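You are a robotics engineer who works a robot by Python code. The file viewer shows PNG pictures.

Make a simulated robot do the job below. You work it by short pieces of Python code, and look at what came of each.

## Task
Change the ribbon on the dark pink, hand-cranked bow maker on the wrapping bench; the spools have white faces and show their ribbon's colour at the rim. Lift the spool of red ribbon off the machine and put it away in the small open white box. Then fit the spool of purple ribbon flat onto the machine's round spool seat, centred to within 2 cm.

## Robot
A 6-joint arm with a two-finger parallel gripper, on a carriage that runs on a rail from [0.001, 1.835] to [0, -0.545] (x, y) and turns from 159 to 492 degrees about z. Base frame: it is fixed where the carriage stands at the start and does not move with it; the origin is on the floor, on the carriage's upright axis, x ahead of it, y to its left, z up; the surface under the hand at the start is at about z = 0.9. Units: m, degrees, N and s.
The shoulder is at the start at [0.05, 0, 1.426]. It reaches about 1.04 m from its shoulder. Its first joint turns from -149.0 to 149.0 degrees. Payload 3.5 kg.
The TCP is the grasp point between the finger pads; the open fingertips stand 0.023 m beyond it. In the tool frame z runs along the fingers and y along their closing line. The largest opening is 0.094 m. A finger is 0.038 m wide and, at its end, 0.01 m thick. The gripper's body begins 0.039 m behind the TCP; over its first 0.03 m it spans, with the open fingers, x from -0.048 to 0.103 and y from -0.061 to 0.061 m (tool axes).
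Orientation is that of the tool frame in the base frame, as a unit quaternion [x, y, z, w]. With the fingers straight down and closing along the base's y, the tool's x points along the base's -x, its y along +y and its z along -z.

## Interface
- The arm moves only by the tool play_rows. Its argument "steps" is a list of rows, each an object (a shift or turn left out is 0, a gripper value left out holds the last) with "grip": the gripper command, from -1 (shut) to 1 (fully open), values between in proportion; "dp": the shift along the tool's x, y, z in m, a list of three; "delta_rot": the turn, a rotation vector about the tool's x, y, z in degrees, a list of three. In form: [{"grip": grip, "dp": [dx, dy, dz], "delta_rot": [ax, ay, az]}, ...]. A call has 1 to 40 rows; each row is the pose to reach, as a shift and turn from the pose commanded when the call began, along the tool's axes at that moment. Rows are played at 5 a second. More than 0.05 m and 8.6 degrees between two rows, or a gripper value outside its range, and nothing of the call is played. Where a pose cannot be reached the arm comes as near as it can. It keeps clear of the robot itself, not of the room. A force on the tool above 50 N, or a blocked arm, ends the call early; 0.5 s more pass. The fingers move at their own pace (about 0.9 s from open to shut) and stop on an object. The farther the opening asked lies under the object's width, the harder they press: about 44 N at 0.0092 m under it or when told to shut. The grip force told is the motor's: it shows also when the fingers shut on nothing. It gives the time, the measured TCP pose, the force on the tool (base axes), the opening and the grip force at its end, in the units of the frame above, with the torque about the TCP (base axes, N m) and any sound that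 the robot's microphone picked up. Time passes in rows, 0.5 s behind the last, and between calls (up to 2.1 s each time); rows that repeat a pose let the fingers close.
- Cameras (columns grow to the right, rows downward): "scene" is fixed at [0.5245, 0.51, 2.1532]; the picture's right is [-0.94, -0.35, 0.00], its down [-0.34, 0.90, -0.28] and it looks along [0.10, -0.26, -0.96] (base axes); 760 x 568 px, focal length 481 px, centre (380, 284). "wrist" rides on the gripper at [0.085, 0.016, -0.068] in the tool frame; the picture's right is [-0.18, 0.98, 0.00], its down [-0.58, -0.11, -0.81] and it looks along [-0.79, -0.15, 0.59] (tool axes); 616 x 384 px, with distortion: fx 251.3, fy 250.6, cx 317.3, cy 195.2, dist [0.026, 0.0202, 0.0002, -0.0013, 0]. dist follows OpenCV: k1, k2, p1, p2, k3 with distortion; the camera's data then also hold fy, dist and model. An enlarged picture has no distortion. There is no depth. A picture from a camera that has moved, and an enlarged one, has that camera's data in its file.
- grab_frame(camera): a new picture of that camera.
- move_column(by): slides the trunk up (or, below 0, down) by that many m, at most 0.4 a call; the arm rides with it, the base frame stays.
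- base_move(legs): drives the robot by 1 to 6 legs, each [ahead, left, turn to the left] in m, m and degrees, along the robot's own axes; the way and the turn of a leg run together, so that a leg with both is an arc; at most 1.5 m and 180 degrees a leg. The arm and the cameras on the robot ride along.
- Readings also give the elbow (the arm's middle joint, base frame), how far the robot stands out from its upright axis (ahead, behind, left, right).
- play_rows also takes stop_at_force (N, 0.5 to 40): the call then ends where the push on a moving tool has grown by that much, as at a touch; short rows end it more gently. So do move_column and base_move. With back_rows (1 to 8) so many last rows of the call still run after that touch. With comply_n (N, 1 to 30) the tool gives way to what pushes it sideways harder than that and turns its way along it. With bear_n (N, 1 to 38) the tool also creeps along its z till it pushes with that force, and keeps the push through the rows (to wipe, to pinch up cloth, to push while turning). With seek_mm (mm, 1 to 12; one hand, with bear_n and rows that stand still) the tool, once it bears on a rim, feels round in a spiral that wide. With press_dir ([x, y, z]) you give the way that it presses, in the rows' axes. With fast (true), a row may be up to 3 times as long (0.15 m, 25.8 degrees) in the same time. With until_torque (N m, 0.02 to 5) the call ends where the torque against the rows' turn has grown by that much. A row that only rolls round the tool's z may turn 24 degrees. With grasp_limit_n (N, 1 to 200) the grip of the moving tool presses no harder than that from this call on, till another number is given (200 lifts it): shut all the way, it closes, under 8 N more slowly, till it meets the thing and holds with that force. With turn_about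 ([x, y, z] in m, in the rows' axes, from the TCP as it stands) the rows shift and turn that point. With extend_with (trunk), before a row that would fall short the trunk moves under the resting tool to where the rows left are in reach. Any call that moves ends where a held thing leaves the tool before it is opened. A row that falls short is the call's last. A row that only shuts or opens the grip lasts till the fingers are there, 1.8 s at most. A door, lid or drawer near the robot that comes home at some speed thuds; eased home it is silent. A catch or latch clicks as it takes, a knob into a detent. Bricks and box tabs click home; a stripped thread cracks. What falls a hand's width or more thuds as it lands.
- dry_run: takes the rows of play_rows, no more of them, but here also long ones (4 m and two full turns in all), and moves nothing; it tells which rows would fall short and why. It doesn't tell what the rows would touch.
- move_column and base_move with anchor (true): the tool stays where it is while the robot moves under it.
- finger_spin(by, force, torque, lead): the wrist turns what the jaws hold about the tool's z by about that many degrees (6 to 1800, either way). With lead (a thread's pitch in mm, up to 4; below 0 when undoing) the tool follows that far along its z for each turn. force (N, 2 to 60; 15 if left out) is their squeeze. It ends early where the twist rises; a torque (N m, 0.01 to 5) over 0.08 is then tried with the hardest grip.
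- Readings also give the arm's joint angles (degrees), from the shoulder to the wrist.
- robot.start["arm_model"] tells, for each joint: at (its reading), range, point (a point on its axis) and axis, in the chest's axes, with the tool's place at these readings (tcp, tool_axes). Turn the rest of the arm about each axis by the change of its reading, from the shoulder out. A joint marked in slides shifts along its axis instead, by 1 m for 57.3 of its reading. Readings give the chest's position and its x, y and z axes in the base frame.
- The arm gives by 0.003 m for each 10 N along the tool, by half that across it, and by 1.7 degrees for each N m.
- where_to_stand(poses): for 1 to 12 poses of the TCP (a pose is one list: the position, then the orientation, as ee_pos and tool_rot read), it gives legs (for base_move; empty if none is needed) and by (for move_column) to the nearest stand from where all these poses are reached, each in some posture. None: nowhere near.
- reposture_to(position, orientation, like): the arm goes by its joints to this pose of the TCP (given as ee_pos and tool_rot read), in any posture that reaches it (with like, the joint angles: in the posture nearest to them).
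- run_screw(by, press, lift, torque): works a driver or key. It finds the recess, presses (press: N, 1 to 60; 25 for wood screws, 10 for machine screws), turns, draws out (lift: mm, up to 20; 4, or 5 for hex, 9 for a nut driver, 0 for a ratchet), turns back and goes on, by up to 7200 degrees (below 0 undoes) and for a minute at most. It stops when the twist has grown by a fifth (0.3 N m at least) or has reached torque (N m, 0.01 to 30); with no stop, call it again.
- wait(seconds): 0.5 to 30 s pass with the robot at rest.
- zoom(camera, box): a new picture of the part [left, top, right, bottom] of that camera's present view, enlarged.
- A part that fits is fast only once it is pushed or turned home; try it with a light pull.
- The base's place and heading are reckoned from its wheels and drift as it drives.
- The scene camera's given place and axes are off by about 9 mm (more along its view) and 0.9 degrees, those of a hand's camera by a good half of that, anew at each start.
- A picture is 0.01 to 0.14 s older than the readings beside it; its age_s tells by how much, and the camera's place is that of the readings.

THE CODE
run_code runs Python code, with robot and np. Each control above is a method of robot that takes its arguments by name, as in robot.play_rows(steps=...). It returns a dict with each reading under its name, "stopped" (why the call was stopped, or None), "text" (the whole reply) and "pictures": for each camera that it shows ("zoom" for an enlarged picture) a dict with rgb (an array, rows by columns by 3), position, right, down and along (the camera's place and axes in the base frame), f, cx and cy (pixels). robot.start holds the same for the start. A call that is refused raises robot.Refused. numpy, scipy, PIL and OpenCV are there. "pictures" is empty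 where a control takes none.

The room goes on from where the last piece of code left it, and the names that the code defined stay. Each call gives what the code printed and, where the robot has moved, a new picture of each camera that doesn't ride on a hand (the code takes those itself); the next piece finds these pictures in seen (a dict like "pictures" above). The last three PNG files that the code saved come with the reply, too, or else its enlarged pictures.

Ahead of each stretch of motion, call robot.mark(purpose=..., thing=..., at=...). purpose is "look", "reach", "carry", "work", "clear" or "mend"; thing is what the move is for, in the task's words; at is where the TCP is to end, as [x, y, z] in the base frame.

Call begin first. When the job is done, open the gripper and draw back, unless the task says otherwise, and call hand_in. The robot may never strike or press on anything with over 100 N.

Request:
begin()

```text
The code runs in /workdir/runs/start0.
clock: 0.0
ee_pos: [0.602, 0.4502, 1.2545]
tool_rot: [0.0, 1.0, 0.0, 0.0]
wrist_force: [0.1, 0.5, 0.1]
moment: [0.01, -0.02, 0.03]
width: 0.094
gripper_force: 0.0
joint angles: [-39.2, 0.0, 7.8, 10.1, 0.0, -90.0, 39.2]
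elbow: [0.5266, 0.3872, 1.4249]
trunk travel left (down, up): [-0.951, 0.019]
robot x, y, heading: [-0.0023, -0.0006, -0.1]
stands out: [0.654, 0.287, 2.045, 0.755]
chest position: [0.0003, -0.0001, 1.4265]
chest axes: [[1.0, 0.0, 0.0], [0.0, 1.0, 0.0], [0.0, 0.0, 1.0]]
at 0 s; pictures: scene
```

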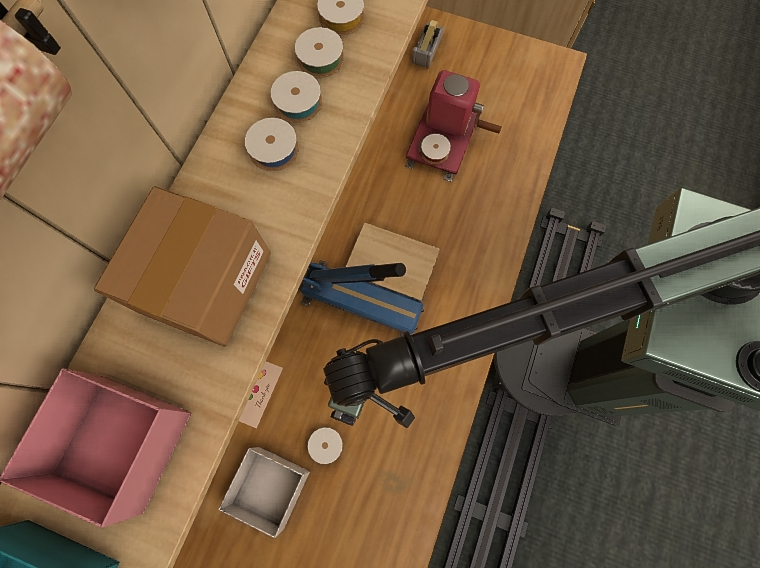

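```python
import numpy as np
from PIL import Image
print(robot.start.keys())
print(robot.start['arm_model'])
s=robot.start['pictures']['scene']
print({k:v for k,v in s.items() if k!='rgb'})
def save(p,n): Image.fromarray(np.asarray(p['rgb']).astype('uint8')).save(n)
r=robot.zoom(camera='scene',box=[390,60,520,190]); z1=r['pictures']['zoom']; save(z1,'z1.png')
r=robot.zoom(camera='scene',box=[210,400,370,550]); z2=r['pictures']['zoom']; save(z2,'z2.png')
r=robot.grab_frame(camera='wrist'); w0=r['pictures']['wrist']; save(w0,'w0.png')
print({k:v for k,v in w0.items() if k!='rgb'})
print({k:v for k,v in z1.items() if k!='rgb'})
```

```text
dict_keys(['stopped', 'text', 'clock', 'ee_pos', 'tool_rot', 'wrist_force', 'moment', 'width', 'gripper_force', 'joint angles', 'elbow', 'trunk travel left (down, up)', 'robot x, y, heading', 'stands out', 'chest position', 'chest axes', 'pictures', 'arm_model'])
{'at': [-39.2, 0.0, 7.83, 10.06, 0.0, -90.0, 39.19], 'range': [[-147.0, 147.0], [0.0, 0.0], [0.0, 14.0], [0.0, 14.0], [-164.0, 164.0], [-115.0, 115.0], [-172.0, 172.0]], 'point': [[0.05, 0.0, -0.11], [0.05, 0.0, 0.0], [0.3729, 0.2633, 0.0], [0.5245, 0.387, 0.0], [0.5245, 0.387, 0.0], [0.602, 0.4502, 0.0], [0.602, 0.4502, -0.065]], 'axis': [[0.0, 0.0, -1.0], [0.0, 0.0, 0.0], [0.775, 0.632, 0.0], [0.775, 0.632, 0.0], [0.775, 0.632, 0.0], [0.632, -0.775, 0.0001], [0.0, -0.0001, -1.0]], 'slides': [False, False, True, True, False, False, False], 'tcp': [0.602, 0.4501, -0.172], 'tool_axes': [[-1.0, -0.0001, 0.0], [-0.0001, 1.0, -0.0001], [0.0, -0.0001, -1.0]]}
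{'position': array([0.5245, 0.51  , 2.1532]), 'right': array([-0.9355, -0.3533,  0.    ]), 'down': array([-0.3392,  0.8982, -0.2797]), 'along': array([ 0.0988, -0.2617, -0.9601]), 'f': 480.6, 'cx': 380.0, 'cy': 284.0, 'age_s': 0.104}
{'position': array([0.5168, 0.4658, 1.3223]), 'right': array([1.836e-01, 9.830e-01, 8.000e-04]), 'down': array([ 0.5814, -0.1093,  0.8062]), 'along': array([ 0.7926, -0.1476, -0.5916]), 'f': 251.3, 'cx': 317.3, 'cy': 195.2, 'fy': 250.6, 'dist': array([ 0.026 ,  0.0202,  0.0002, -0.0013,  0.    ]), 'model': 'radial', 'age_s': 0.034}
{'position': array([0.5245, 0.51  , 2.1532]), 'right': array([-0.9355, -0.3533,  0.    ]), 'down': array([-0.3392,  0.8982, -0.2797]), 'along': array([ 0.0988, -0.2617, -0.9601]), 'f': 2099.7, 'cx': 52.3, 'cy': 978.7, 'age_s': 0.104}
at 0 s; pictures: z1.png, z2.png, w0.png
```

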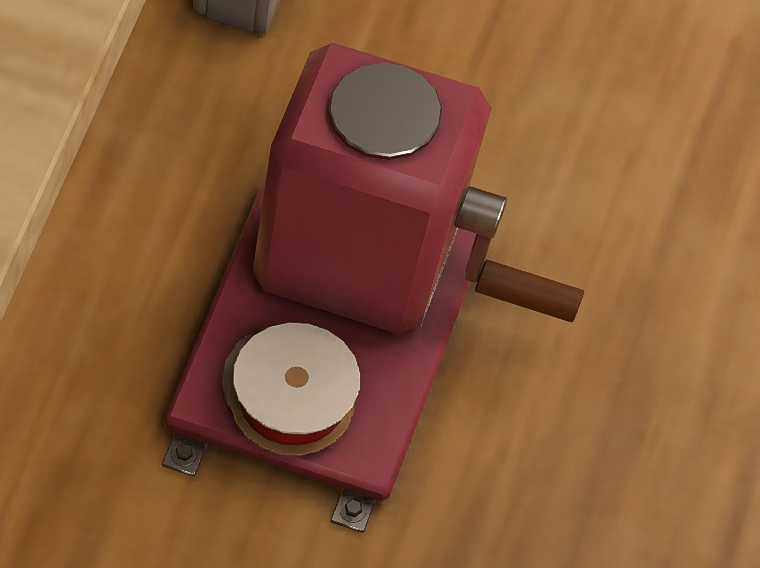

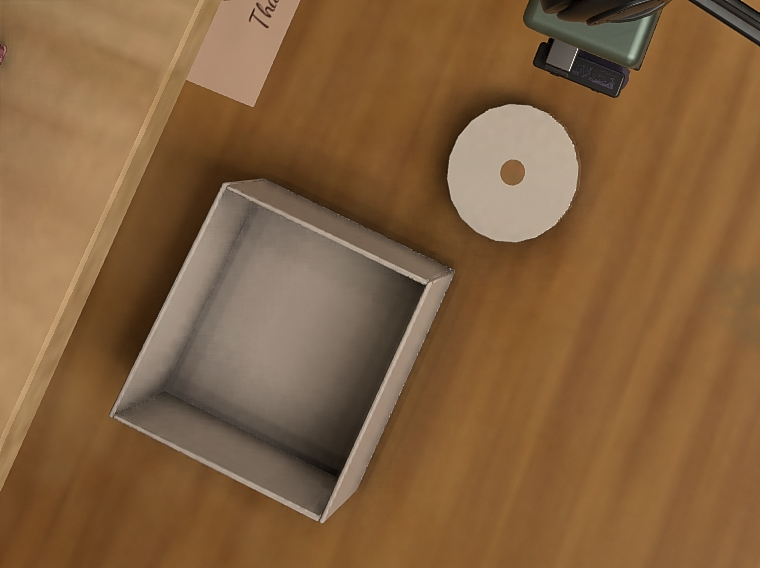

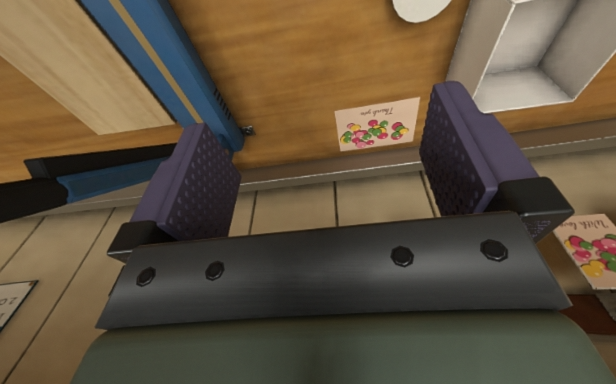

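```python
r=robot.zoom(camera='scene',box=[230,60,350,180]); z3=r['pictures']['zoom']; save(z3,'z3.png')
r=robot.zoom(camera='scene',box=[270,0,390,90]); z4=r['pictures']['zoom']; save(z4,'z4.png')
r=robot.zoom(camera='wrist',box=[370,0,480,70]); z5=r['pictures']['zoom']; save(z5,'z5.png')
```

```text
at 0 s; pictures: z3.png, z4.png, z5.png
```

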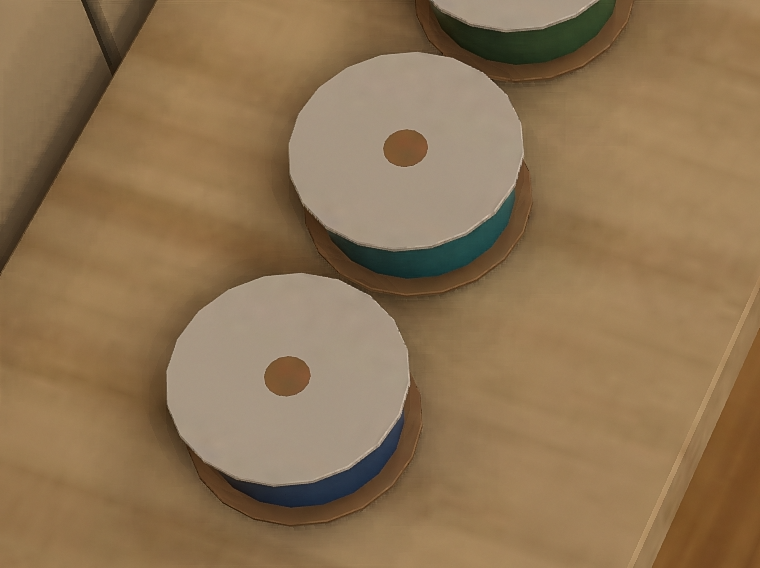

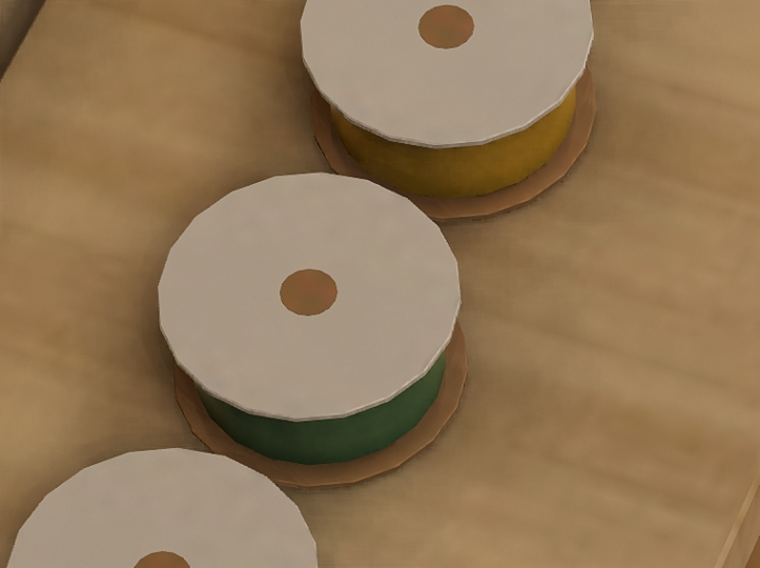

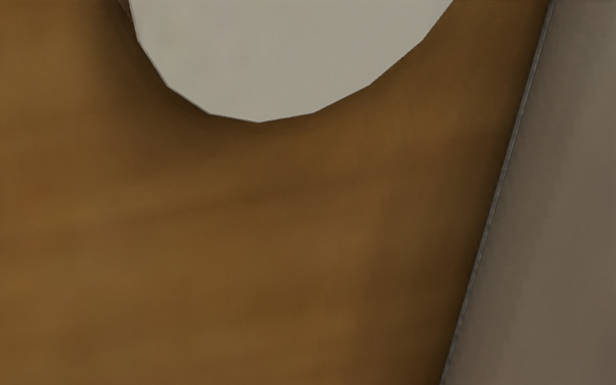

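```python
import cv2
from scipy.spatial.transform import Rotation as R
def ray(p,u,v):
    if 'dist' in p and p['dist'] is not None and np.any(p['dist']):
        K=np.array([[p['f'],0,p['cx']],[0,p.get('fy',p['f']),p['cy']],[0,0,1]])
        x,y=cv2.undistortPoints(np.array([[[u,v]]],float),K,np.array(p['dist'],float))[0,0]
    else:
        x,y=(u-p['cx'])/p['f'],(v-p['cy'])/p.get('fy',p['f'])
    return np.array(p['along'])+x*np.array(p['right'])+y*np.array(p['down'])
def onz(p,u,v,z):
    d=ray(p,u,v); o=np.array(p['position']); return o+d*(z-o[2])/d[2]
def proj(p,X):
    d=np.array(X)-np.array(p['position']); x,y,z=d@p['right'],d@p['down'],d@p['along']
    if 'dist' in p and p['dist'] is not None and np.any(p['dist']):
        K=np.array([[p['f'],0,p['cx']],[0,p.get('fy',p['f']),p['cy']],[0,0,1]])
        return cv2.projectPoints(np.array([[x,y,z]]),np.zeros(3),np.zeros(3),K,np.array(p['dist'],float))[0].ravel()
    return np.array([p['cx']+p['f']*x/z,p['cy']+p.get('fy',p['f'])*y/z])
def tri(obs):
    A=np.zeros((3,3));b=np.zeros(3)
    for p,u,v in obs:
        d=ray(p,u,v);d/=np.linalg.norm(d);M=np.eye(3)-np.outer(d,d);A+=M;b+=M@np.array(p['position'])
    X=np.linalg.solve(A,b)
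    return X,[np.round(proj(p,X)-[u,v],1) for p,u,v in obs]
np.set_printoptions(precision=4,suppress=True)
for z in (0.9,0.93,0.96,0.99):
    print(z,'red',onz(z1,296.5,377,z),np.linalg.norm(onz(z1,234,377,z)-onz(z1,360,377,z)),'purple',onz(z2,512.5,172,z),np.linalg.norm(onz(z2,447.5,172,z)-onz(z2,579,172,z)))
for z in (0.9,0.98,1.0):
    print(z,[onz(z2,*q,z) for q in [(224,184),(428,284),(323,521),(112,415)]])
print('box bottom',[onz(z2,*q,.9) for q in [(263,179),(454,270),(357,490)]])
print('machine base',[onz(z1,*q,.92) for q in [(166,420),(388,492),(258,190)]])
print('tower',[onz(z1,*q,1.08) for q in [(330,44),(480,88),(440,184),(290,140)]])
print('crank',[onz(z1,*q,1.0) for q in [(480,275),(580,305)]])
print('bench edge',[onz(s,*q,.9) for q in [(585,55),(430,567),(430,8)]])
for z in (1.2,1.25,1.3):
  print('shelf edge',[onz(s,*q,z) for q in [(425,5),(172,567)]], np.linalg.norm(onz(z3,167,376,z+.04)-onz(z3,409,376,z+.04)))
print('card',tri([(z2,254,106),(w0,420,97)]))
print('box corner',tri([(z2,224,184),(w0,514,3)]), tri([(z2,263,179),(w0,474,110)]))
print('blue',[onz(s,*q,.95) for q in [(305,290),(420,315),(415,330)]], onz(s,400,270,1.1))
```

```text
0.9 red [ 0.6487 -0.2878  0.9   ] 0.08546192245837664 purple [0.6338 0.6057 0.9   ] 0.08591649547239119
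0.93 red [ 0.6457 -0.2687  0.93  ] 0.08341607369221687 purple [0.6312 0.6034 0.93  ] 0.0838597648115456
0.96 red [ 0.6427 -0.2496  0.96  ] 0.08137022492605724 purple [0.6286 0.6011 0.96  ] 0.0818030341506999
0.99 red [ 0.6398 -0.2305  0.99  ] 0.07932437615989751 purple [0.626  0.5988 0.99  ] 0.0797463034898543
0.9 [array([0.807, 0.679, 0.9  ]), array([0.6584, 0.688 , 0.9   ]), array([0.6651, 0.8376, 0.9   ]), array([0.8145, 0.8294, 0.9   ])]
0.98 [array([0.789 , 0.6682, 0.98  ]), array([0.6499, 0.6766, 0.98  ]), array([0.6562, 0.8167, 0.98  ]), array([0.796, 0.809, 0.98 ])]
1.0 [array([0.7844, 0.6655, 1.    ]), array([0.6478, 0.6738, 1.    ]), array([0.6539, 0.8114, 1.    ]), array([0.7913, 0.8039, 1.    ])]
box bottom [array([0.7845, 0.6672, 0.9   ]), array([0.6461, 0.6743, 0.9   ]), array([0.6524, 0.8141, 0.9   ])]
machine base [array([ 0.7172, -0.2138,  0.92  ]), array([ 0.5629, -0.2151,  0.92  ]), array([ 0.7186, -0.404 ,  0.92  ])]
tower [array([ 0.6864, -0.3997,  1.08  ]), array([ 0.591 , -0.4015,  1.08  ]), array([ 0.5929, -0.3278,  1.08  ]), array([ 0.6869, -0.3255,  1.08  ])]
crank [array([ 0.5537, -0.3348,  1.    ]), array([ 0.4881, -0.3362,  1.    ])]
bench edge [array([ 0.3144, -0.7637,  0.9   ]), array([0.3036, 0.7668, 0.9   ]), array([ 0.8322, -0.7664,  0.9   ])]
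shelf edge [array([ 0.7732, -0.4653,  1.2   ]), array([0.7821, 0.866 , 1.2   ])] 0.11091515386460872
shelf edge [array([ 0.7601, -0.4141,  1.25  ]), array([0.7686, 0.8473, 1.25  ])] 0.10484226983785616
shelf edge [array([ 0.7471, -0.363 ,  1.3   ]), array([0.755 , 0.8287, 1.3   ])] 0.09876938581110363
card (array([0.8167, 0.6171, 0.8914]), [array([ -0.3, -20. ]), array([ 7. , -3.8])])
box corner (array([0.7645, 0.7056, 0.8649]), [array([55. , 60.7]), array([-28.6,  42.2])]) (array([0.7646, 0.6466, 1.0167]), [array([ -2.4, -12.7]), array([ 5.8, -3.5])])
blue [array([0.8249, 0.2661, 0.95  ]), array([0.5233, 0.2232, 0.95  ]), array([0.5223, 0.2644, 0.95  ])] [0.6017 0.1753 1.1   ]
at 0 s; pictures: none, as the robot has not moved
```

```python
r=robot.zoom(camera='scene',box=[295,220,445,340]); z6=r['pictures']['zoom']; save(z6,'z6.png')
r=robot.zoom(camera='scene',box=[310,330,430,440]); z7=r['pictures']['zoom']; save(z7,'z7.png')
r=robot.zoom(camera='wrist',box=[0,90,260,250]); z8=r['pictures']['zoom']; save(z8,'z8.png')
print(robot.dry_run(steps=[{'dp':[0,0,0.03]},{'dp':[0,0,0.06]},{'dp':[0,0,0.1]},{'dp':[0,0,0.2]}])['text'])
qy=R.from_matrix(np.array([[0,1,0],[1,0,0],[0,0,-1]]).T).as_quat(); print(qy)
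print(robot.where_to_stand(poses=[[0.643,-0.25,0.97,*qy],[0.719,0.739,0.97,*qy],[0.631,0.603,0.93,*qy]])['text'])
```

```text
would fall short: row 1, 2, 3, 4 (row 1: the arm can't take that pose from this posture; short by 0.029 m and 0.0 degrees; the last pose is in reach with the trunk moved by -0.2 m; with extend_with the robot looks for a place from which the rows are in reach)
[0.7071 0.7071 0.     0.    ]
legs: None
by: None
at 0 s; pictures: scene, z6.png, z7.png, z8.png
```

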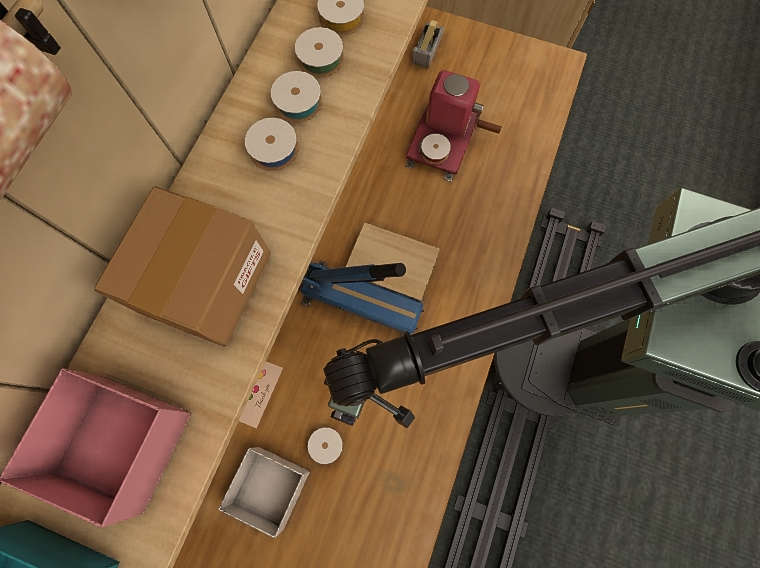

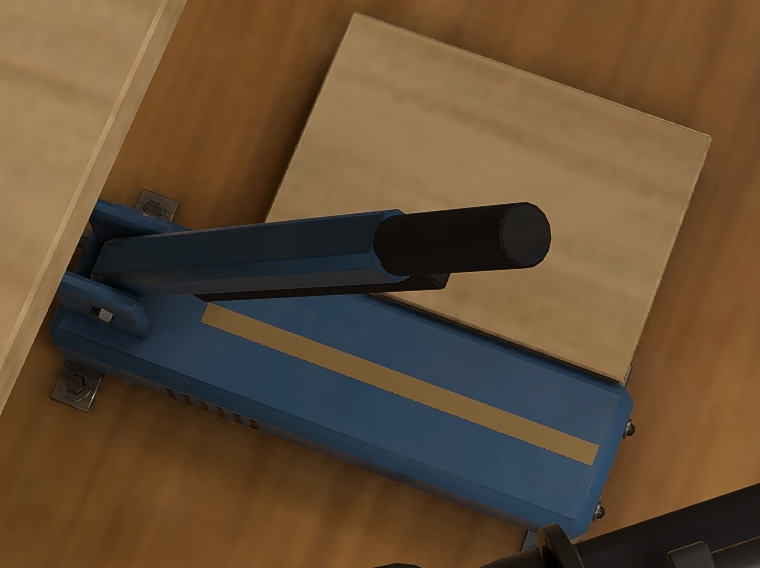

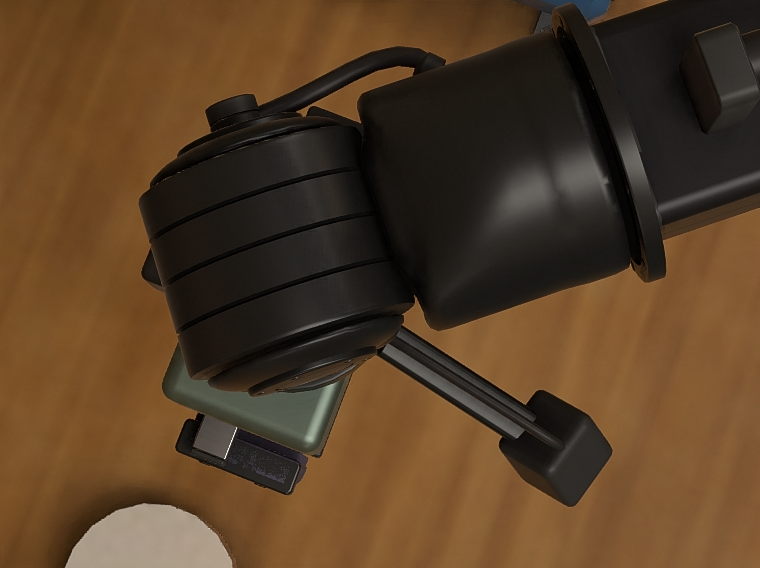

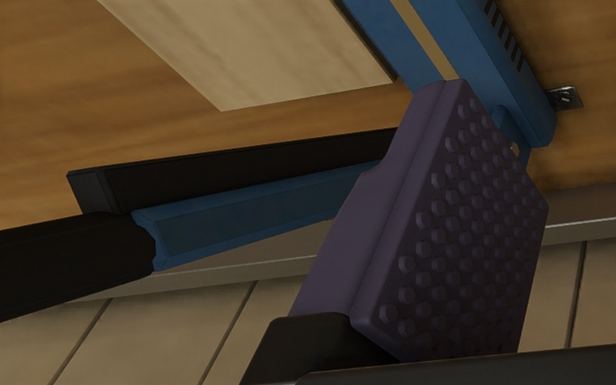

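```python
print('handle root',tri([(z6,385,245),(z8,150,240)]))
print('blade end',tri([(z6,447,287),(z8,68,175)]))
print('board corner',tri([(z6,355,13),(z8,221,111)]), )
print('bolt',tri([(z6,78,385),(z8,566,97)]))
for z in (1.2,1.25,1.28,1.3): print(z,onz(z6,526,235,z),onz(z6,110,262,.98))
print('cam cube',[onz(z7,*q,1.3223) for q in [(540,390),(612,450),(572,505),(500,447),(556,448)]])
print('green',[onz(z7,*q,1.31) for q in [(163,395),(320,455)]],[onz(z7,*q,1.29) for q in [(177,448),(292,493)]])
qy=list(map(float,qy))
for P in ([[0.643,-0.25,0.97]],[[0.719,0.739,0.97]],[[0.631,0.603,0.95]],[[0.643,-0.25,0.97],[0.719,0.739,0.97],[0.631,0.603,0.97]]):
    print(P,robot.where_to_stand(poses=[p+qy for p in P])['text'])
```

```text
handle root (array([0.65  , 0.2282, 1.1889]), [array([ 2.2, -0.4]), array([3.4, 1.2])])
blade end (array([0.6166, 0.2369, 1.1901]), [array([ 3.8, -0.3]), array([6.8, 2.9])])
board corner (array([0.742 , 0.0438, 0.9745]), [array([ 3.1, -0.5]), array([2.7, 1.4])])
bolt (array([0.8104, 0.2831, 0.9321]), [array([11.2, -8.4]), array([9.6, 2.4])])
1.2 [0.5929 0.2057 1.2   ] [0.8137 0.2292 0.98  ]
1.25 [0.5893 0.2217 1.25  ] [0.8137 0.2292 0.98  ]
1.28 [0.5872 0.2312 1.28  ] [0.8137 0.2292 0.98  ]
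1.3 [0.5858 0.2376 1.3   ] [0.8137 0.2292 0.98  ]
cam cube [array([0.5021, 0.4697, 1.3223]), array([0.4739, 0.4791, 1.3223]), array([0.4802, 0.4997, 1.3223]), array([0.508 , 0.491 , 1.3223]), array([0.491 , 0.4849, 1.3223])]
green [array([0.6174, 0.5145, 1.31  ]), array([0.562 , 0.5139, 1.31  ])] [array([0.6086, 0.5289, 1.29  ]), array([0.5672, 0.5287, 1.29  ])]
[[0.643, -0.25, 0.97]] legs: None
by: None
[[0.719, 0.739, 0.97]] legs: None
by: None
[[0.631, 0.603, 0.95]] legs: None
by: None
[[0.643, -0.25, 0.97], [0.719, 0.739, 0.97], [0.631, 0.603, 0.97]] legs: None
by: None
at 0 s; pictures: scene
```

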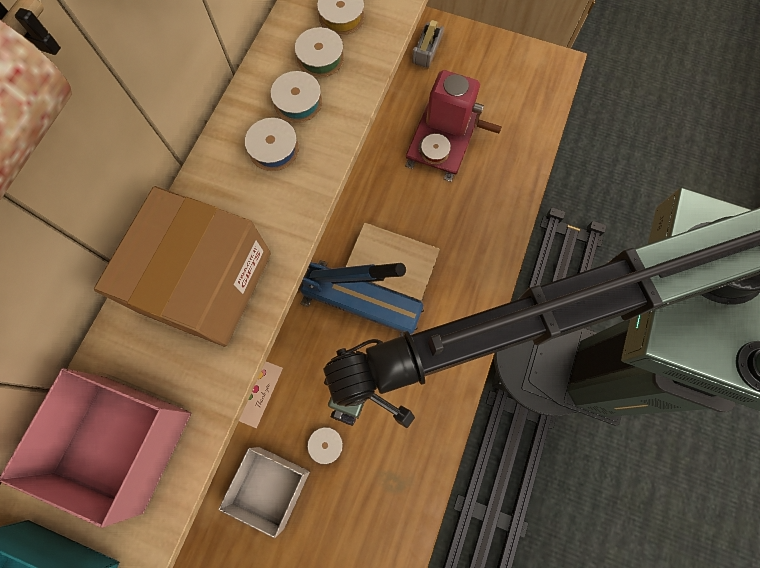

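```python
st=robot.start
def rel(cur_p,cur_R,p,Rm,grip=None):
    row={'dp':[float(v) for v in cur_R.inv().apply(np.array(p)-cur_p)],'delta_rot':[float(v) for v in np.degrees((cur_R.inv()*Rm).as_rotvec())]}
    if grip is not None: row['grip']=float(grip)
    return row
def Ryaw(a,tilt=0):
    # a: heading of tool x in base (deg); tilt>0 raises camera side
    a=np.radians(a); x=np.array([np.cos(a),np.sin(a),0]); z=np.array([0,0,-1.]); y=np.cross(z,x)
    return R.from_matrix(np.array([x,y,z]).T)*R.from_euler('y',tilt,degrees=True)
print(Ryaw(180).as_quat(),Ryaw(90,15).as_matrix())
p0=np.array(st['ee_pos']);R0=R.from_quat(st['tool_rot'])
for p,a in [([0.66,-0.27,1.2545],90),([0.66,-0.27,0.97],90),([0.65,0.58,0.93],90),([0.65,0.58,0.93],180)]:
    print(p,a,robot.dry_run(steps=[rel(p0,R0,p,Ryaw(a))])['text'])
    print(robot.where_to_stand(poses=[p+list(map(float,Ryaw(a).as_quat()))])['text'])
```

```text
[0. 1. 0. 0.] [[ 0.      1.      0.    ]
 [ 0.9659  0.      0.2588]
 [ 0.2588  0.     -0.9659]]
[0.66, -0.27, 1.2545] 90 would fall short: row 1 (row 1: the arm can't take that pose from this posture; short by 0.06 m and 8.0 degrees; another posture of the arm reaches the last pose; with extend_with the robot looks for a place from which the rows are in reach)
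legs: []
by: 0.0
[0.66, -0.27, 0.97] 90 would fall short: row 1 (row 1: the arm can't take that pose from this posture; short by 0.773 m and 89.0 degrees; no clear posture reaches the last pose from here; with extend_with the robot looks for a place from which the rows are in reach)
legs: None
by: None
[0.65, 0.58, 0.93] 90 would fall short: row 1 (row 1: the arm can't take that pose from this posture; short by 0.352 m and 90.0 degrees; no clear posture reaches the last pose from here; with extend_with the robot looks for a place from which the rows are in reach)
legs: None
by: None
[0.65, 0.58, 0.93] 180 would fall short: row 1 (row 1: the arm can't take that pose from this posture; short by 0.352 m and 0.0 degrees; no clear posture reaches the last pose from here; with extend_with the robot looks for a place from which the rows are in reach)
legs: None
by: None
at 0 s; pictures: scene
```

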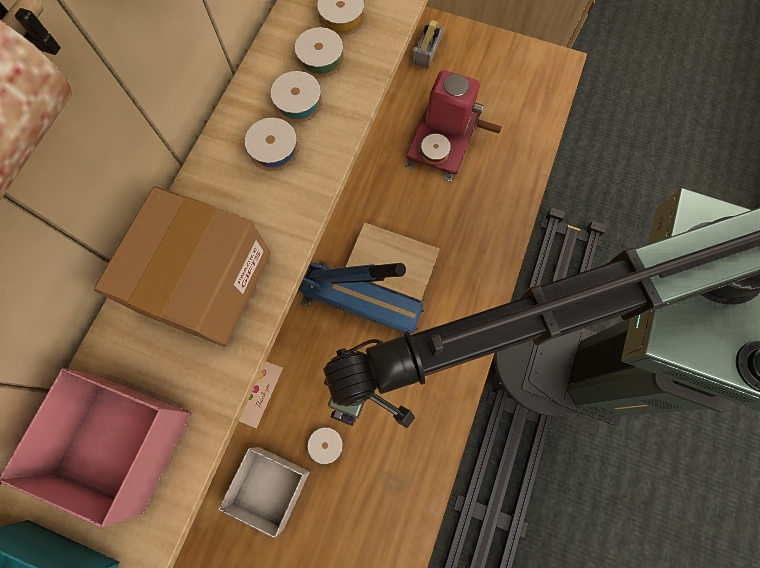

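```python
from scipy.interpolate import CubicSpline, PchipInterpolator
from scipy.spatial.transform import Slerp
def path(cur_p,cur_R,way,Rend,step=0.04,rstep=7,grip=None,rot_span=(0,1),ease=True):
    pts=np.array([cur_p]+[np.array(w,float) for w in way])
    d=np.r_[0,np.cumsum(np.linalg.norm(np.diff(pts,axis=0),axis=1))]
    if d[-1]<1e-6: d=np.linspace(0,1e-6,len(d))
    cs=CubicSpline(d,pts,bc_type='natural') if len(pts)>2 else (lambda t:pts[0]+np.outer(np.atleast_1d(t)/d[-1],pts[1]-pts[0]))
    tt=np.linspace(0,d[-1],400);P=cs(tt);L=np.r_[0,np.cumsum(np.linalg.norm(np.diff(P,axis=0),axis=1))]
    ang=np.degrees((cur_R.inv()*Rend).magnitude())
    n=int(np.ceil(max(L[-1]/step,ang/rstep/(rot_span[1]-rot_span[0]),1)))
    if ease:
        w=np.array([0.5]+[1.]*max(n-1,0)+[0.6,0.3]) if n>1 else np.array([0.6,0.4])
    else: w=np.ones(n)
    fr=np.cumsum(w)/w.sum()
    sl=Slerp([0,1],R.concatenate([cur_R,Rend]));rows=[];ab=[]
    for f in fr:
        p=np.array([np.interp(f*L[-1],L,P[:,k]) for k in range(3)]) if L[-1]>1e-7 else pts[-1]
        g=float(np.clip((f-rot_span[0])/(rot_span[1]-rot_span[0]),0,1))
        rows.append(rel(cur_p,cur_R,p,sl(g),grip));ab.append(p)
    return rows,np.array(ab)
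zz=p0[2]
rows,ab=path(p0,R0,[[0.50,0.35,zz],[0.46,0.21,zz],[0.50,0.03,zz],[0.645,-0.25,zz]],Ryaw(90))
print(len(rows));print(ab)
print(robot.dry_run(steps=rows)['text'])
for z in (1.0545,0.9545):
    P=[[0.66,-0.27,z],[0.735,0.72,z],[0.65,0.58,z]]
    for Q in ([P[0]],[P[1]],[P[2]],P): print(z,len(Q),robot.where_to_stand(poses=[p+qy for p in Q])['text'])
```

```text
22
[[ 0.5868  0.4381  1.2545]
 [ 0.5569  0.4133  1.2545]
 [ 0.5289  0.3864  1.2545]
 [ 0.5043  0.3564  1.2545]
 [ 0.485   0.3227  1.2545]
 [ 0.4715  0.2864  1.2545]
 [ 0.4632  0.2485  1.2545]
 [ 0.46    0.2098  1.2545]
 [ 0.4617  0.171   1.2545]
 [ 0.4677  0.1327  1.2545]
 [ 0.4772  0.095   1.2545]
 [ 0.4893  0.0581  1.2545]
 [ 0.5033  0.0219  1.2545]
 [ 0.5185 -0.0139  1.2545]
 [ 0.5349 -0.0491  1.2545]
 [ 0.5522 -0.0839  1.2545]
 [ 0.5702 -0.1183  1.2545]
 [ 0.5889 -0.1523  1.2545]
 [ 0.608  -0.1861  1.2545]
 [ 0.6274 -0.2198  1.2545]
 [ 0.6391 -0.2399  1.2545]
 [ 0.645  -0.25    1.2545]]
would fall short: row 16, 17, 18, 19 (row 16: the arm can't take that pose from this posture; short by 0.031 m and 3.0 degrees; another posture of the arm reaches the last pose; with extend_with the robot looks for a place from which the rows are in reach)
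1.0545 1 legs: []
by: -0.2
1.0545 1 legs: [[0.0004, 0.5993, 0.0]]
by: -0.2
1.0545 1 legs: [[0.0002, 0.2993, 0.0]]
by: -0.2
1.0545 3 legs: None
by: None
0.9545 1 legs: []
by: -0.3
0.9545 1 legs: [[0.0004, 0.5993, 0.0]]
by: -0.3
0.9545 1 legs: [[0.0002, 0.2993, 0.0]]
by: -0.3
0.9545 3 legs: None
by: None
at 0 s; pictures: scene
```

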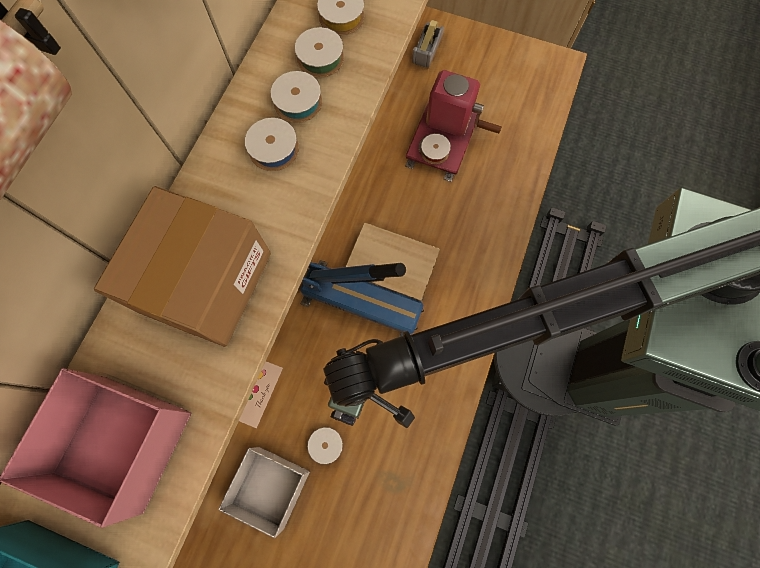

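```python
def test(way,Rend,**k):
    rows,ab=path(p0,R0,way,Rend,**k); t=robot.dry_run(steps=rows); print(len(rows),t['text'][:230]); return rows,ab
W=[[0.50,0.35,zz],[0.46,0.21,zz],[0.50,0.03,zz],[0.645,-0.25,zz]]
test(W,Ryaw(180));test(W,Ryaw(90),step=0.03);test(W,Ryaw(90),step=0.025)
W2=[[0.51,0.35,zz],[0.48,0.21,zz],[0.53,0.03,zz],[0.645,-0.25,zz]]
test(W2,Ryaw(90));test(W2,Ryaw(90),step=0.03)
for p in ([0.62,0.52,zz],[0.64,0.56,zz],[0.65,0.58,zz],[0.67,0.6,zz],[0.69,0.62,zz]):
    print(p,np.hypot(p[0]-.05,p[1]));test([p],R0)
```

```text
22 would fall short: row 16, 17, 18, 19 (row 16: the arm can't take that pose from this posture; short by 0.031 m and 0.0 degrees; another posture of the arm reaches the last pose; with extend_with the robot looks for a place from wh
29 would fall short: row 16, 17, 18, 25, 26, 27 (row 16: joint 3 at its end (1 is at the shoulder); short by 0.021 m and 2.0 degrees; another posture of the arm reaches the last pose; with extend_with the robot looks for a place from
34 would fall short: row 16, 25, 26 (row 16: joint 3 at its end (1 is at the shoulder); short by 0.013 m and 1.0 degrees; another posture of the arm reaches the last pose; with extend_with the robot looks for a place from which the r
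22 would fall short: row 16, 17, 18, 19 (row 16: the arm can't take that pose from this posture; short by 0.03 m and 3.0 degrees; another posture of the arm reaches the last pose; with extend_with the robot looks for a place from whi
28 would fall short: row 16, 17, 18, 25, 26, 27 (row 16: the arm can't take that pose from this posture; short by 0.021 m and 2.0 degrees; another posture of the arm reaches the last pose; with extend_with the robot looks for a place
[0.62, 0.52, np.float64(1.2545)] 0.7715568676384132
4 every row is in reach
[0.64, 0.56, np.float64(1.2545)] 0.8134494452638099
5 every row is in reach
[0.65, 0.58, np.float64(1.2545)] 0.8345058418010026
6 every row is in reach
[0.67, 0.6, np.float64(1.2545)] 0.8627861844049196
7 every row is in reach
[0.69, 0.62, np.float64(1.2545)] 0.8910667763978185
7 would fall short: row 6, 7 (row 6: joint 2, 3 at its end (1 is at the shoulder); short by 0.012 m and 0.0 degrees; no clear posture reaches the last pose from here; with extend_with the robot looks for a place from which the rows
at 0 s; pictures: scene
```

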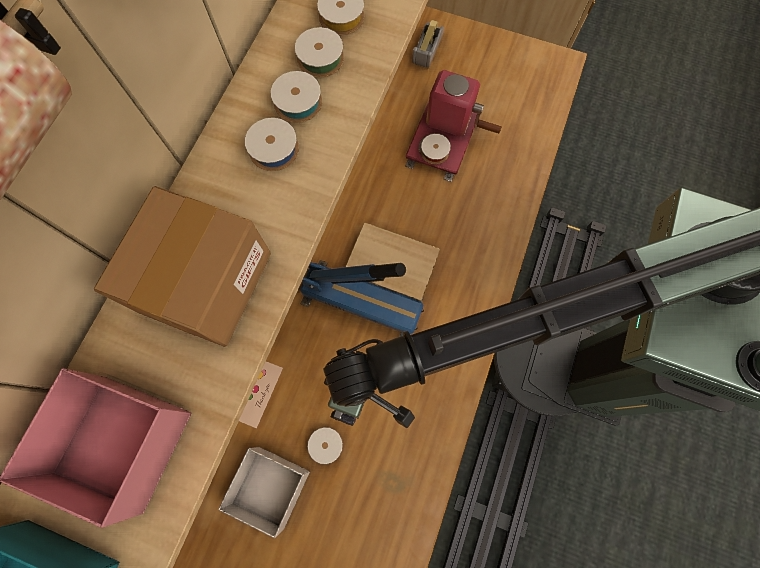

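```python
last=robot.start
def cur(): return np.array(last['ee_pos']),R.from_quat(last['tool_rot'])
def show(r):
    print({k:r[k] for k in ('stopped','clock','ee_pos','tool_rot','wrist_force','width','gripper_force','joint angles','robot x, y, heading') if k in r})
cmd_p,cmd_R=p0.copy(),R0
rows,ab=path(cmd_p,cmd_R,[[0.50,0.35,zz],[0.462,0.21,zz],[0.50,0.04,zz],[0.56,-0.075,zz]],Ryaw(90),step=0.048)
print(len(rows),robot.dry_run(steps=rows)['text'])
robot.mark(purpose='reach',thing='spool of red ribbon',at=[0.655,-0.27,0.96])
last=robot.play_rows(steps=rows); show(last); print(last['text'])
cmd_p,cmd_R=ab[-1],Ryaw(90)
w1=robot.grab_frame(camera='wrist')['pictures']['wrist']; save(w1,'w1.png')
```

```text
15 every row is in reach
{'stopped': None, 'clock': 1.4, 'ee_pos': [0.4997, 0.3474, 1.2551], 'tool_rot': [0.189, 0.982, 0.0, -0.001], 'wrist_force': [0.7, -0.3, -0.6], 'width': 0.094, 'gripper_force': 0.1, 'joint angles': [-37.6, 0.0, 3.8, 5.9, 0.1, -90.1, 59.5], 'robot x, y, heading': [-0.0023, -0.0006, -0.1]}
clock: 1.4
ee_pos: [0.4997, 0.3474, 1.2551]
tool_rot: [0.189, 0.982, 0.0, -0.001]
wrist_force: [0.7, -0.3, -0.6]
moment: [0.01, 0.0, 0.01]
width: 0.094
gripper_force: 0.1
joint angles: [-37.6, 0.0, 3.8, 5.9, 0.1, -90.1, 59.5]
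elbow: [0.4241, 0.2868, 1.4257]
out of reach, approached as far as the arm can: row 4 (row 4: the arm can't take that pose from this posture; short by 0.011 m and 2.0 degrees)
joints allow a turn about the tool's z of: [110.0, -230.0]
trunk travel left (down, up): [-0.951, 0.019]
robot x, y, heading: [-0.0023, -0.0006, -0.1]
stands out: [0.553, 0.287, 2.045, 0.755]
chest position: [0.0001, -0.0002, 1.4265]
chest axes: [[1.0, 0.0, 0.0001], [0.0, 1.0, 0.0001], [-0.0001, -0.0001, 1.0]]
at 1 s; pictures: scene, w1.png
```

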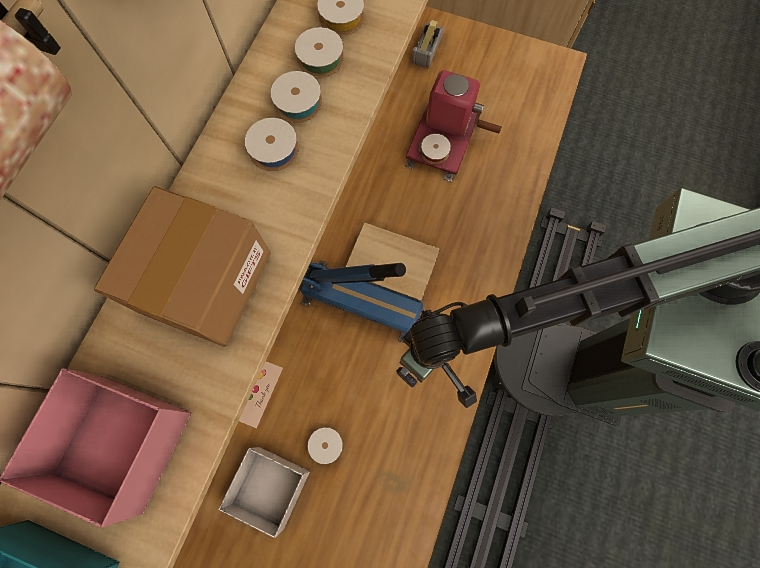

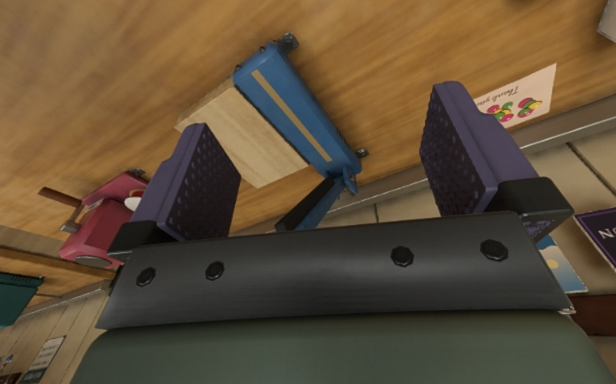

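```python
cp,cR=cur(); zz=cp[2]
rows,ab=path(cp,cR,[[0.465,0.21,zz],[0.50,0.04,zz],[0.555,-0.07,zz]],Ryaw(90),step=0.034)
print(len(rows),robot.dry_run(steps=rows)['text']); print(ab[:,:2].T)
last=robot.play_rows(steps=rows); print(last['text'])
w2=robot.grab_frame(camera='wrist')['pictures']['wrist']; save(w2,'w2.png')
```

```text
15 would fall short: row 12, 13, 14, 15 (row 12: the arm can't take that pose from this posture; short by 0.033 m and 5.0 degrees; no clear posture reaches the last pose from here; with extend_with the robot looks for a place from which the rows are in reach)
[[ 0.4943  0.4839  0.4748  0.4681  0.4647  0.4654  0.4696  0.4768  0.4864
   0.498   0.5113  0.5257  0.5409  0.5503  0.555 ]
 [ 0.3319  0.3007  0.2691  0.237   0.2043  0.1715  0.1389  0.1069  0.0755
   0.0447  0.0146 -0.0149 -0.044  -0.0613 -0.07  ]]
clock: 2.3
ee_pos: [0.4882, 0.3152, 1.2533]
tool_rot: [0.24, 0.971, 0.001, -0.001]
wrist_force: [-0.6, 0.4, -0.2]
moment: [-0.04, -0.01, 0.02]
width: 0.094
gripper_force: 0.1
joint angles: [-35.6, 0.0, 2.9, 5.1, 0.2, -90.0, 63.4]
elbow: [0.405, 0.2558, 1.4257]
out of reach, approached as far as the arm can: row 2 (row 2: the arm can't take that pose from this posture; short by 0.01 m and 2.0 degrees)
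joints allow a turn about the tool's z of: [100.0, -230.0]
trunk travel left (down, up): [-0.951, 0.019]
robot x, y, heading: [-0.0023, -0.0006, -0.1]
stands out: [0.541, 0.287, 2.045, 0.755]
chest position: [0.0004, 0.0002, 1.4265]
chest axes: [[1.0, 0.0, -0.0001], [0.0, 1.0, -0.0002], [0.0001, 0.0002, 1.0]]
at 2 s; pictures: scene, w2.png
```

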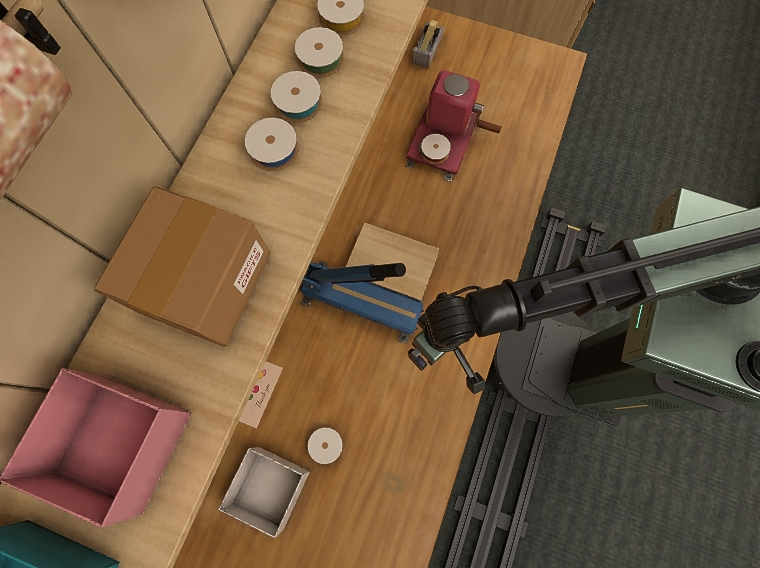

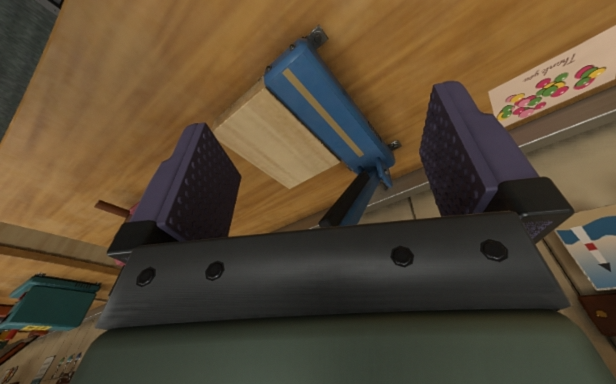

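```python
def dr(rows,tag=''): print(tag,len(rows),robot.dry_run(steps=rows)['text'][:200])
dr([{'dp':[0,0,0]}]*40,'still')
for dz in (-0.004,-0.002,-0.001,-0.0005,0.0005,0.001,0.002,0.004):
    dr([{'dp':[0,0,dz]}]*3,f'dz {dz}')
cp,cR=cur()
print(cR.as_matrix())
def flatR(Rm):
    x=Rm.as_matrix()[:,0]; return Ryaw(np.degrees(np.arctan2(x[1],x[0])))
cRf=flatR(cR)
for name,RR in (('meas',cR),('flat',cRf)):
  for stp in (0.02,0.03,0.04,0.048):
    rows,ab=path(cp,RR,[[0.465,0.21,cp[2]],[0.50,0.04,cp[2]],[0.555,-0.07,cp[2]]],Ryaw(90),step=stp); dr(rows,f'{name} {stp}')
```

```text
still 40 every row is in reach
dz -0.004 3 would fall short: row 1, 2, 3 (row 1: the arm can't take that pose from this posture; short by 0.004 m and 0.0 degrees; no clear posture reaches the last pose from here; with extend_with the robot loo
dz -0.002 3 every row is in reach
dz -0.001 3 every row is in reach
dz -0.0005 3 every row is in reach
dz 0.0005 3 every row is in reach
dz 0.001 3 every row is in reach
dz 0.002 3 every row is in reach
dz 0.004 3 would fall short: row 1, 2, 3 (row 1: the arm can't take that pose from this posture; short by 0.004 m and 0.0 degrees; no clear posture reaches the last pose from here; with extend_with the robot loo
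[[-0.8848  0.4659 -0.0015]
 [ 0.4659  0.8848  0.0024]
 [ 0.0024  0.0015 -1.    ]]
meas 0.02 23 would fall short: row 16, 17, 18, 19, 21 (row 16: joint 3 at its end (1 is at the shoulder); short by 0.021 m and 3.0 degrees; another posture of the arm reaches the last pose; with extend_with the ro
meas 0.03 16 would fall short: row 14, 15, 16 (row 14: the arm can't take that pose from this posture; short by 0.018 m and 3.0 degrees; another posture of the arm reaches the last pose; with extend_with the robot
meas 0.04 13 every row is in reach
meas 0.048 11 every row is in reach
flat 0.02 23 every row is in reach
flat 0.03 16 every row is in reach
flat 0.04 13 every row is in reach
flat 0.048 11 every row is in reach
at 2 s; pictures: scene
```

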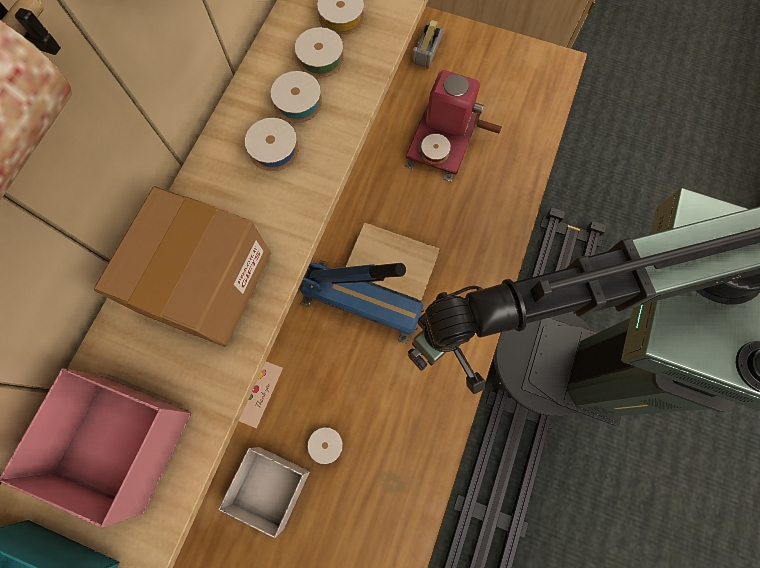

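```python
base_rows,ab=path(cp,cRf,[[0.465,0.21,cp[2]],[0.50,0.04,cp[2]],[0.555,-0.07,cp[2]]],Ryaw(90),step=0.02)
import copy,re
def short(rows):
    t=robot.dry_run(steps=rows)['text']; 
    return 'ok' if t.startswith('every') else t[17:t.index('(')]
for dz in (-0.002,-0.001,-0.0006,-0.0004,-0.0002,-0.0001,0,0.0001,0.0002,0.0004,0.0006,0.001,0.002):
    rows=copy.deepcopy(base_rows)
    for r_ in rows: r_['dp'][2]+=dz
    print(dz,short(rows))
print([np.round(r_['dp'][2],5) for r_ in path(cp,cR,[[0.465,0.21,cp[2]],[0.50,0.04,cp[2]],[0.555,-0.07,cp[2]]],Ryaw(90),step=0.02)[0]])
```

```text
-0.002  row 2, 13, 14, 15, 16, 17, 18, 19, 20, 21, 22, 23 
-0.001  row 14, 16, 17, 18, 19, 21 
-0.0006  row 16, 17, 18, 19, 21 
-0.0004  row 16, 17, 18 
-0.0002  row 16 
-0.0001  row 16 
0 ok
0.0001 ok
0.0002 ok
0.0004 ok
0.0006 ok
0.001 ok
0.002  row 5, 6, 7, 9 
[np.float64(-2e-05), np.float64(-5e-05), np.float64(-9e-05), np.float64(-0.00013), np.float64(-0.00017), np.float64(-0.00021), np.float64(-0.00026), np.float64(-0.0003), np.float64(-0.00035), np.float64(-0.0004), np.float64(-0.00045), np.float64(-0.0005), np.float64(-0.00056), np.float64(-0.00061), np.float64(-0.00066), np.float64(-0.00071), np.float64(-0.00077), np.float64(-0.00082), np.float64(-0.00087), np.float64(-0.00093), np.float64(-0.00098), np.float64(-0.00101), np.float64(-0.00103)]
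at 2 s; pictures: scene
```

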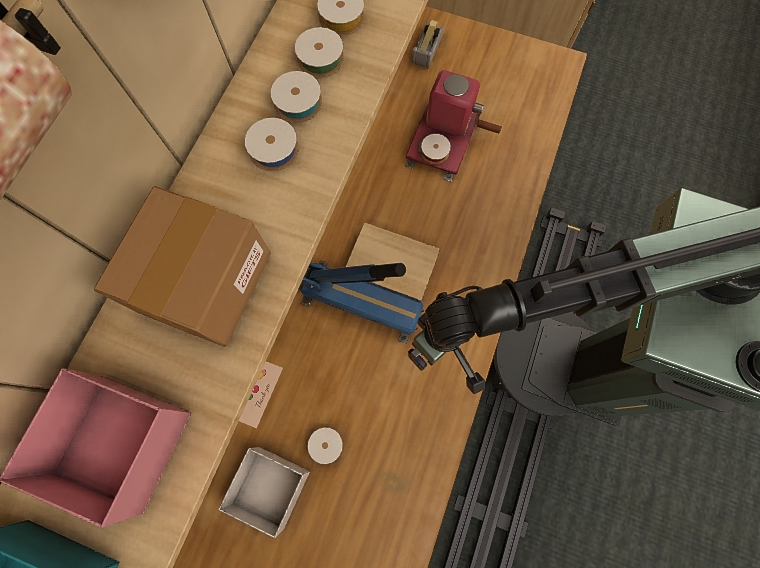

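```python
def shifted(rows,dz,zt=np.array([0,0,1.])):
    out=copy.deepcopy(rows)
    for r_ in out: r_['dp']=[float(v) for v in np.array(r_['dp'])+dz*zt]
    return out
def centre(rows,zt=np.array([0,0,1.]),grid=np.arange(-0.002,0.00201,0.0002)):
    ok=np.array([short(shifted(rows,d,zt))=='ok' for d in grid])
    print(''.join('o' if k else '.' for k in ok))
    best=(0,0);i=0
    while i<len(ok):
        if ok[i]:
            j=i
            while j+1<len(ok) and ok[j+1]: j+=1
            if j-i+1>best[0]: best=(j-i+1,(grid[i]+grid[j])/2)
            i=j+1
        else: i+=1
    return best
n,dz=centre(base_rows);print(n,dz)
rows,ab=path(cp,cRf,[[0.465,0.21,cp[2]],[0.50,0.04,cp[2]],[0.555,-0.07,cp[2]]],Ryaw(90),step=0.034)
rows=shifted(rows,dz); t=short(rows); print(t)
if t=='ok':
    last=robot.play_rows(steps=rows); print(last['text'])
    w3=robot.grab_frame(camera='wrist')['pictures']['wrist']; save(w3,'w3.png')
```

```text
..........ooooooooo..
9 0.0008000000000000012
ok
clock: 5.4
ee_pos: [0.556, -0.072, 1.254]
tool_rot: [0.708, 0.706, 0.0, -0.002]
wrist_force: [0.0, 0.2, -0.2]
moment: [0.0, 0.01, 0.02]
width: 0.094
gripper_force: 0.1
joint angles: [8.3, 0.0, 2.3, 4.2, 0.1, -90.2, 81.8]
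elbow: [0.4595, -0.0586, 1.4241]
joints allow a turn about the tool's z of: [90.0, -250.0]
trunk travel left (down, up): [-0.951, 0.019]
robot x, y, heading: [-0.0023, -0.0006, -0.1]
stands out: [0.617, 0.287, 2.045, 0.755]
chest position: [0.0005, -0.0003, 1.4265]
chest axes: [[1.0, 0.0, -0.0002], [0.0, 1.0, 0.0001], [0.0002, -0.0001, 1.0]]
at 5 s; pictures: scene, w3.png
```

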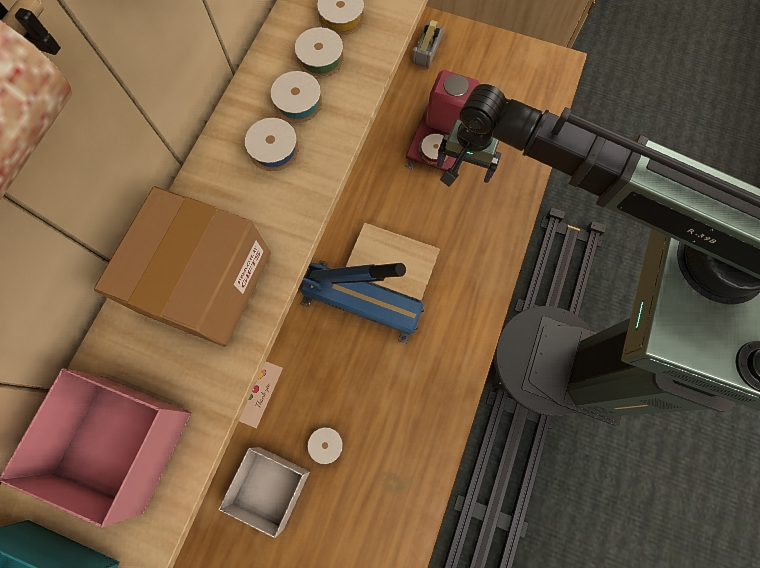

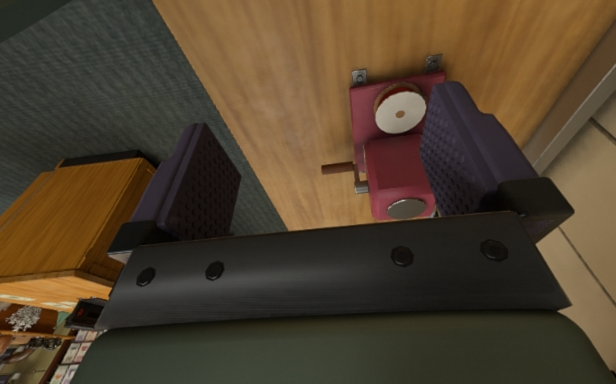

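```python
L3=last
w3z=robot.zoom(camera='wrist',box=[330,40,470,150])['pictures']['zoom']; save(w3z,'a.png')
w3y=robot.zoom(camera='wrist',box=[310,130,460,235])['pictures']['zoom']; save(w3y,'b.png')
s3z=robot.zoom(camera='scene',box=[415,80,545,190])['pictures']['zoom']; save(s3z,'c.png')
print({k:v for k,v in w3z.items() if k!='rgb'})
```

```text
{'position': array([0.5718, 0.011 , 1.3227]), 'right': array([ 0.9828, -0.1843, -0.004 ]), 'down': array([-0.1062, -0.5841,  0.8048]), 'along': array([-0.1506, -0.7906, -0.5937]), 'f': 888.2, 'cx': 18.6, 'cy': 543.3, 'age_s': 0.026}
at 5 s; pictures: a.png, b.png, c.png
```

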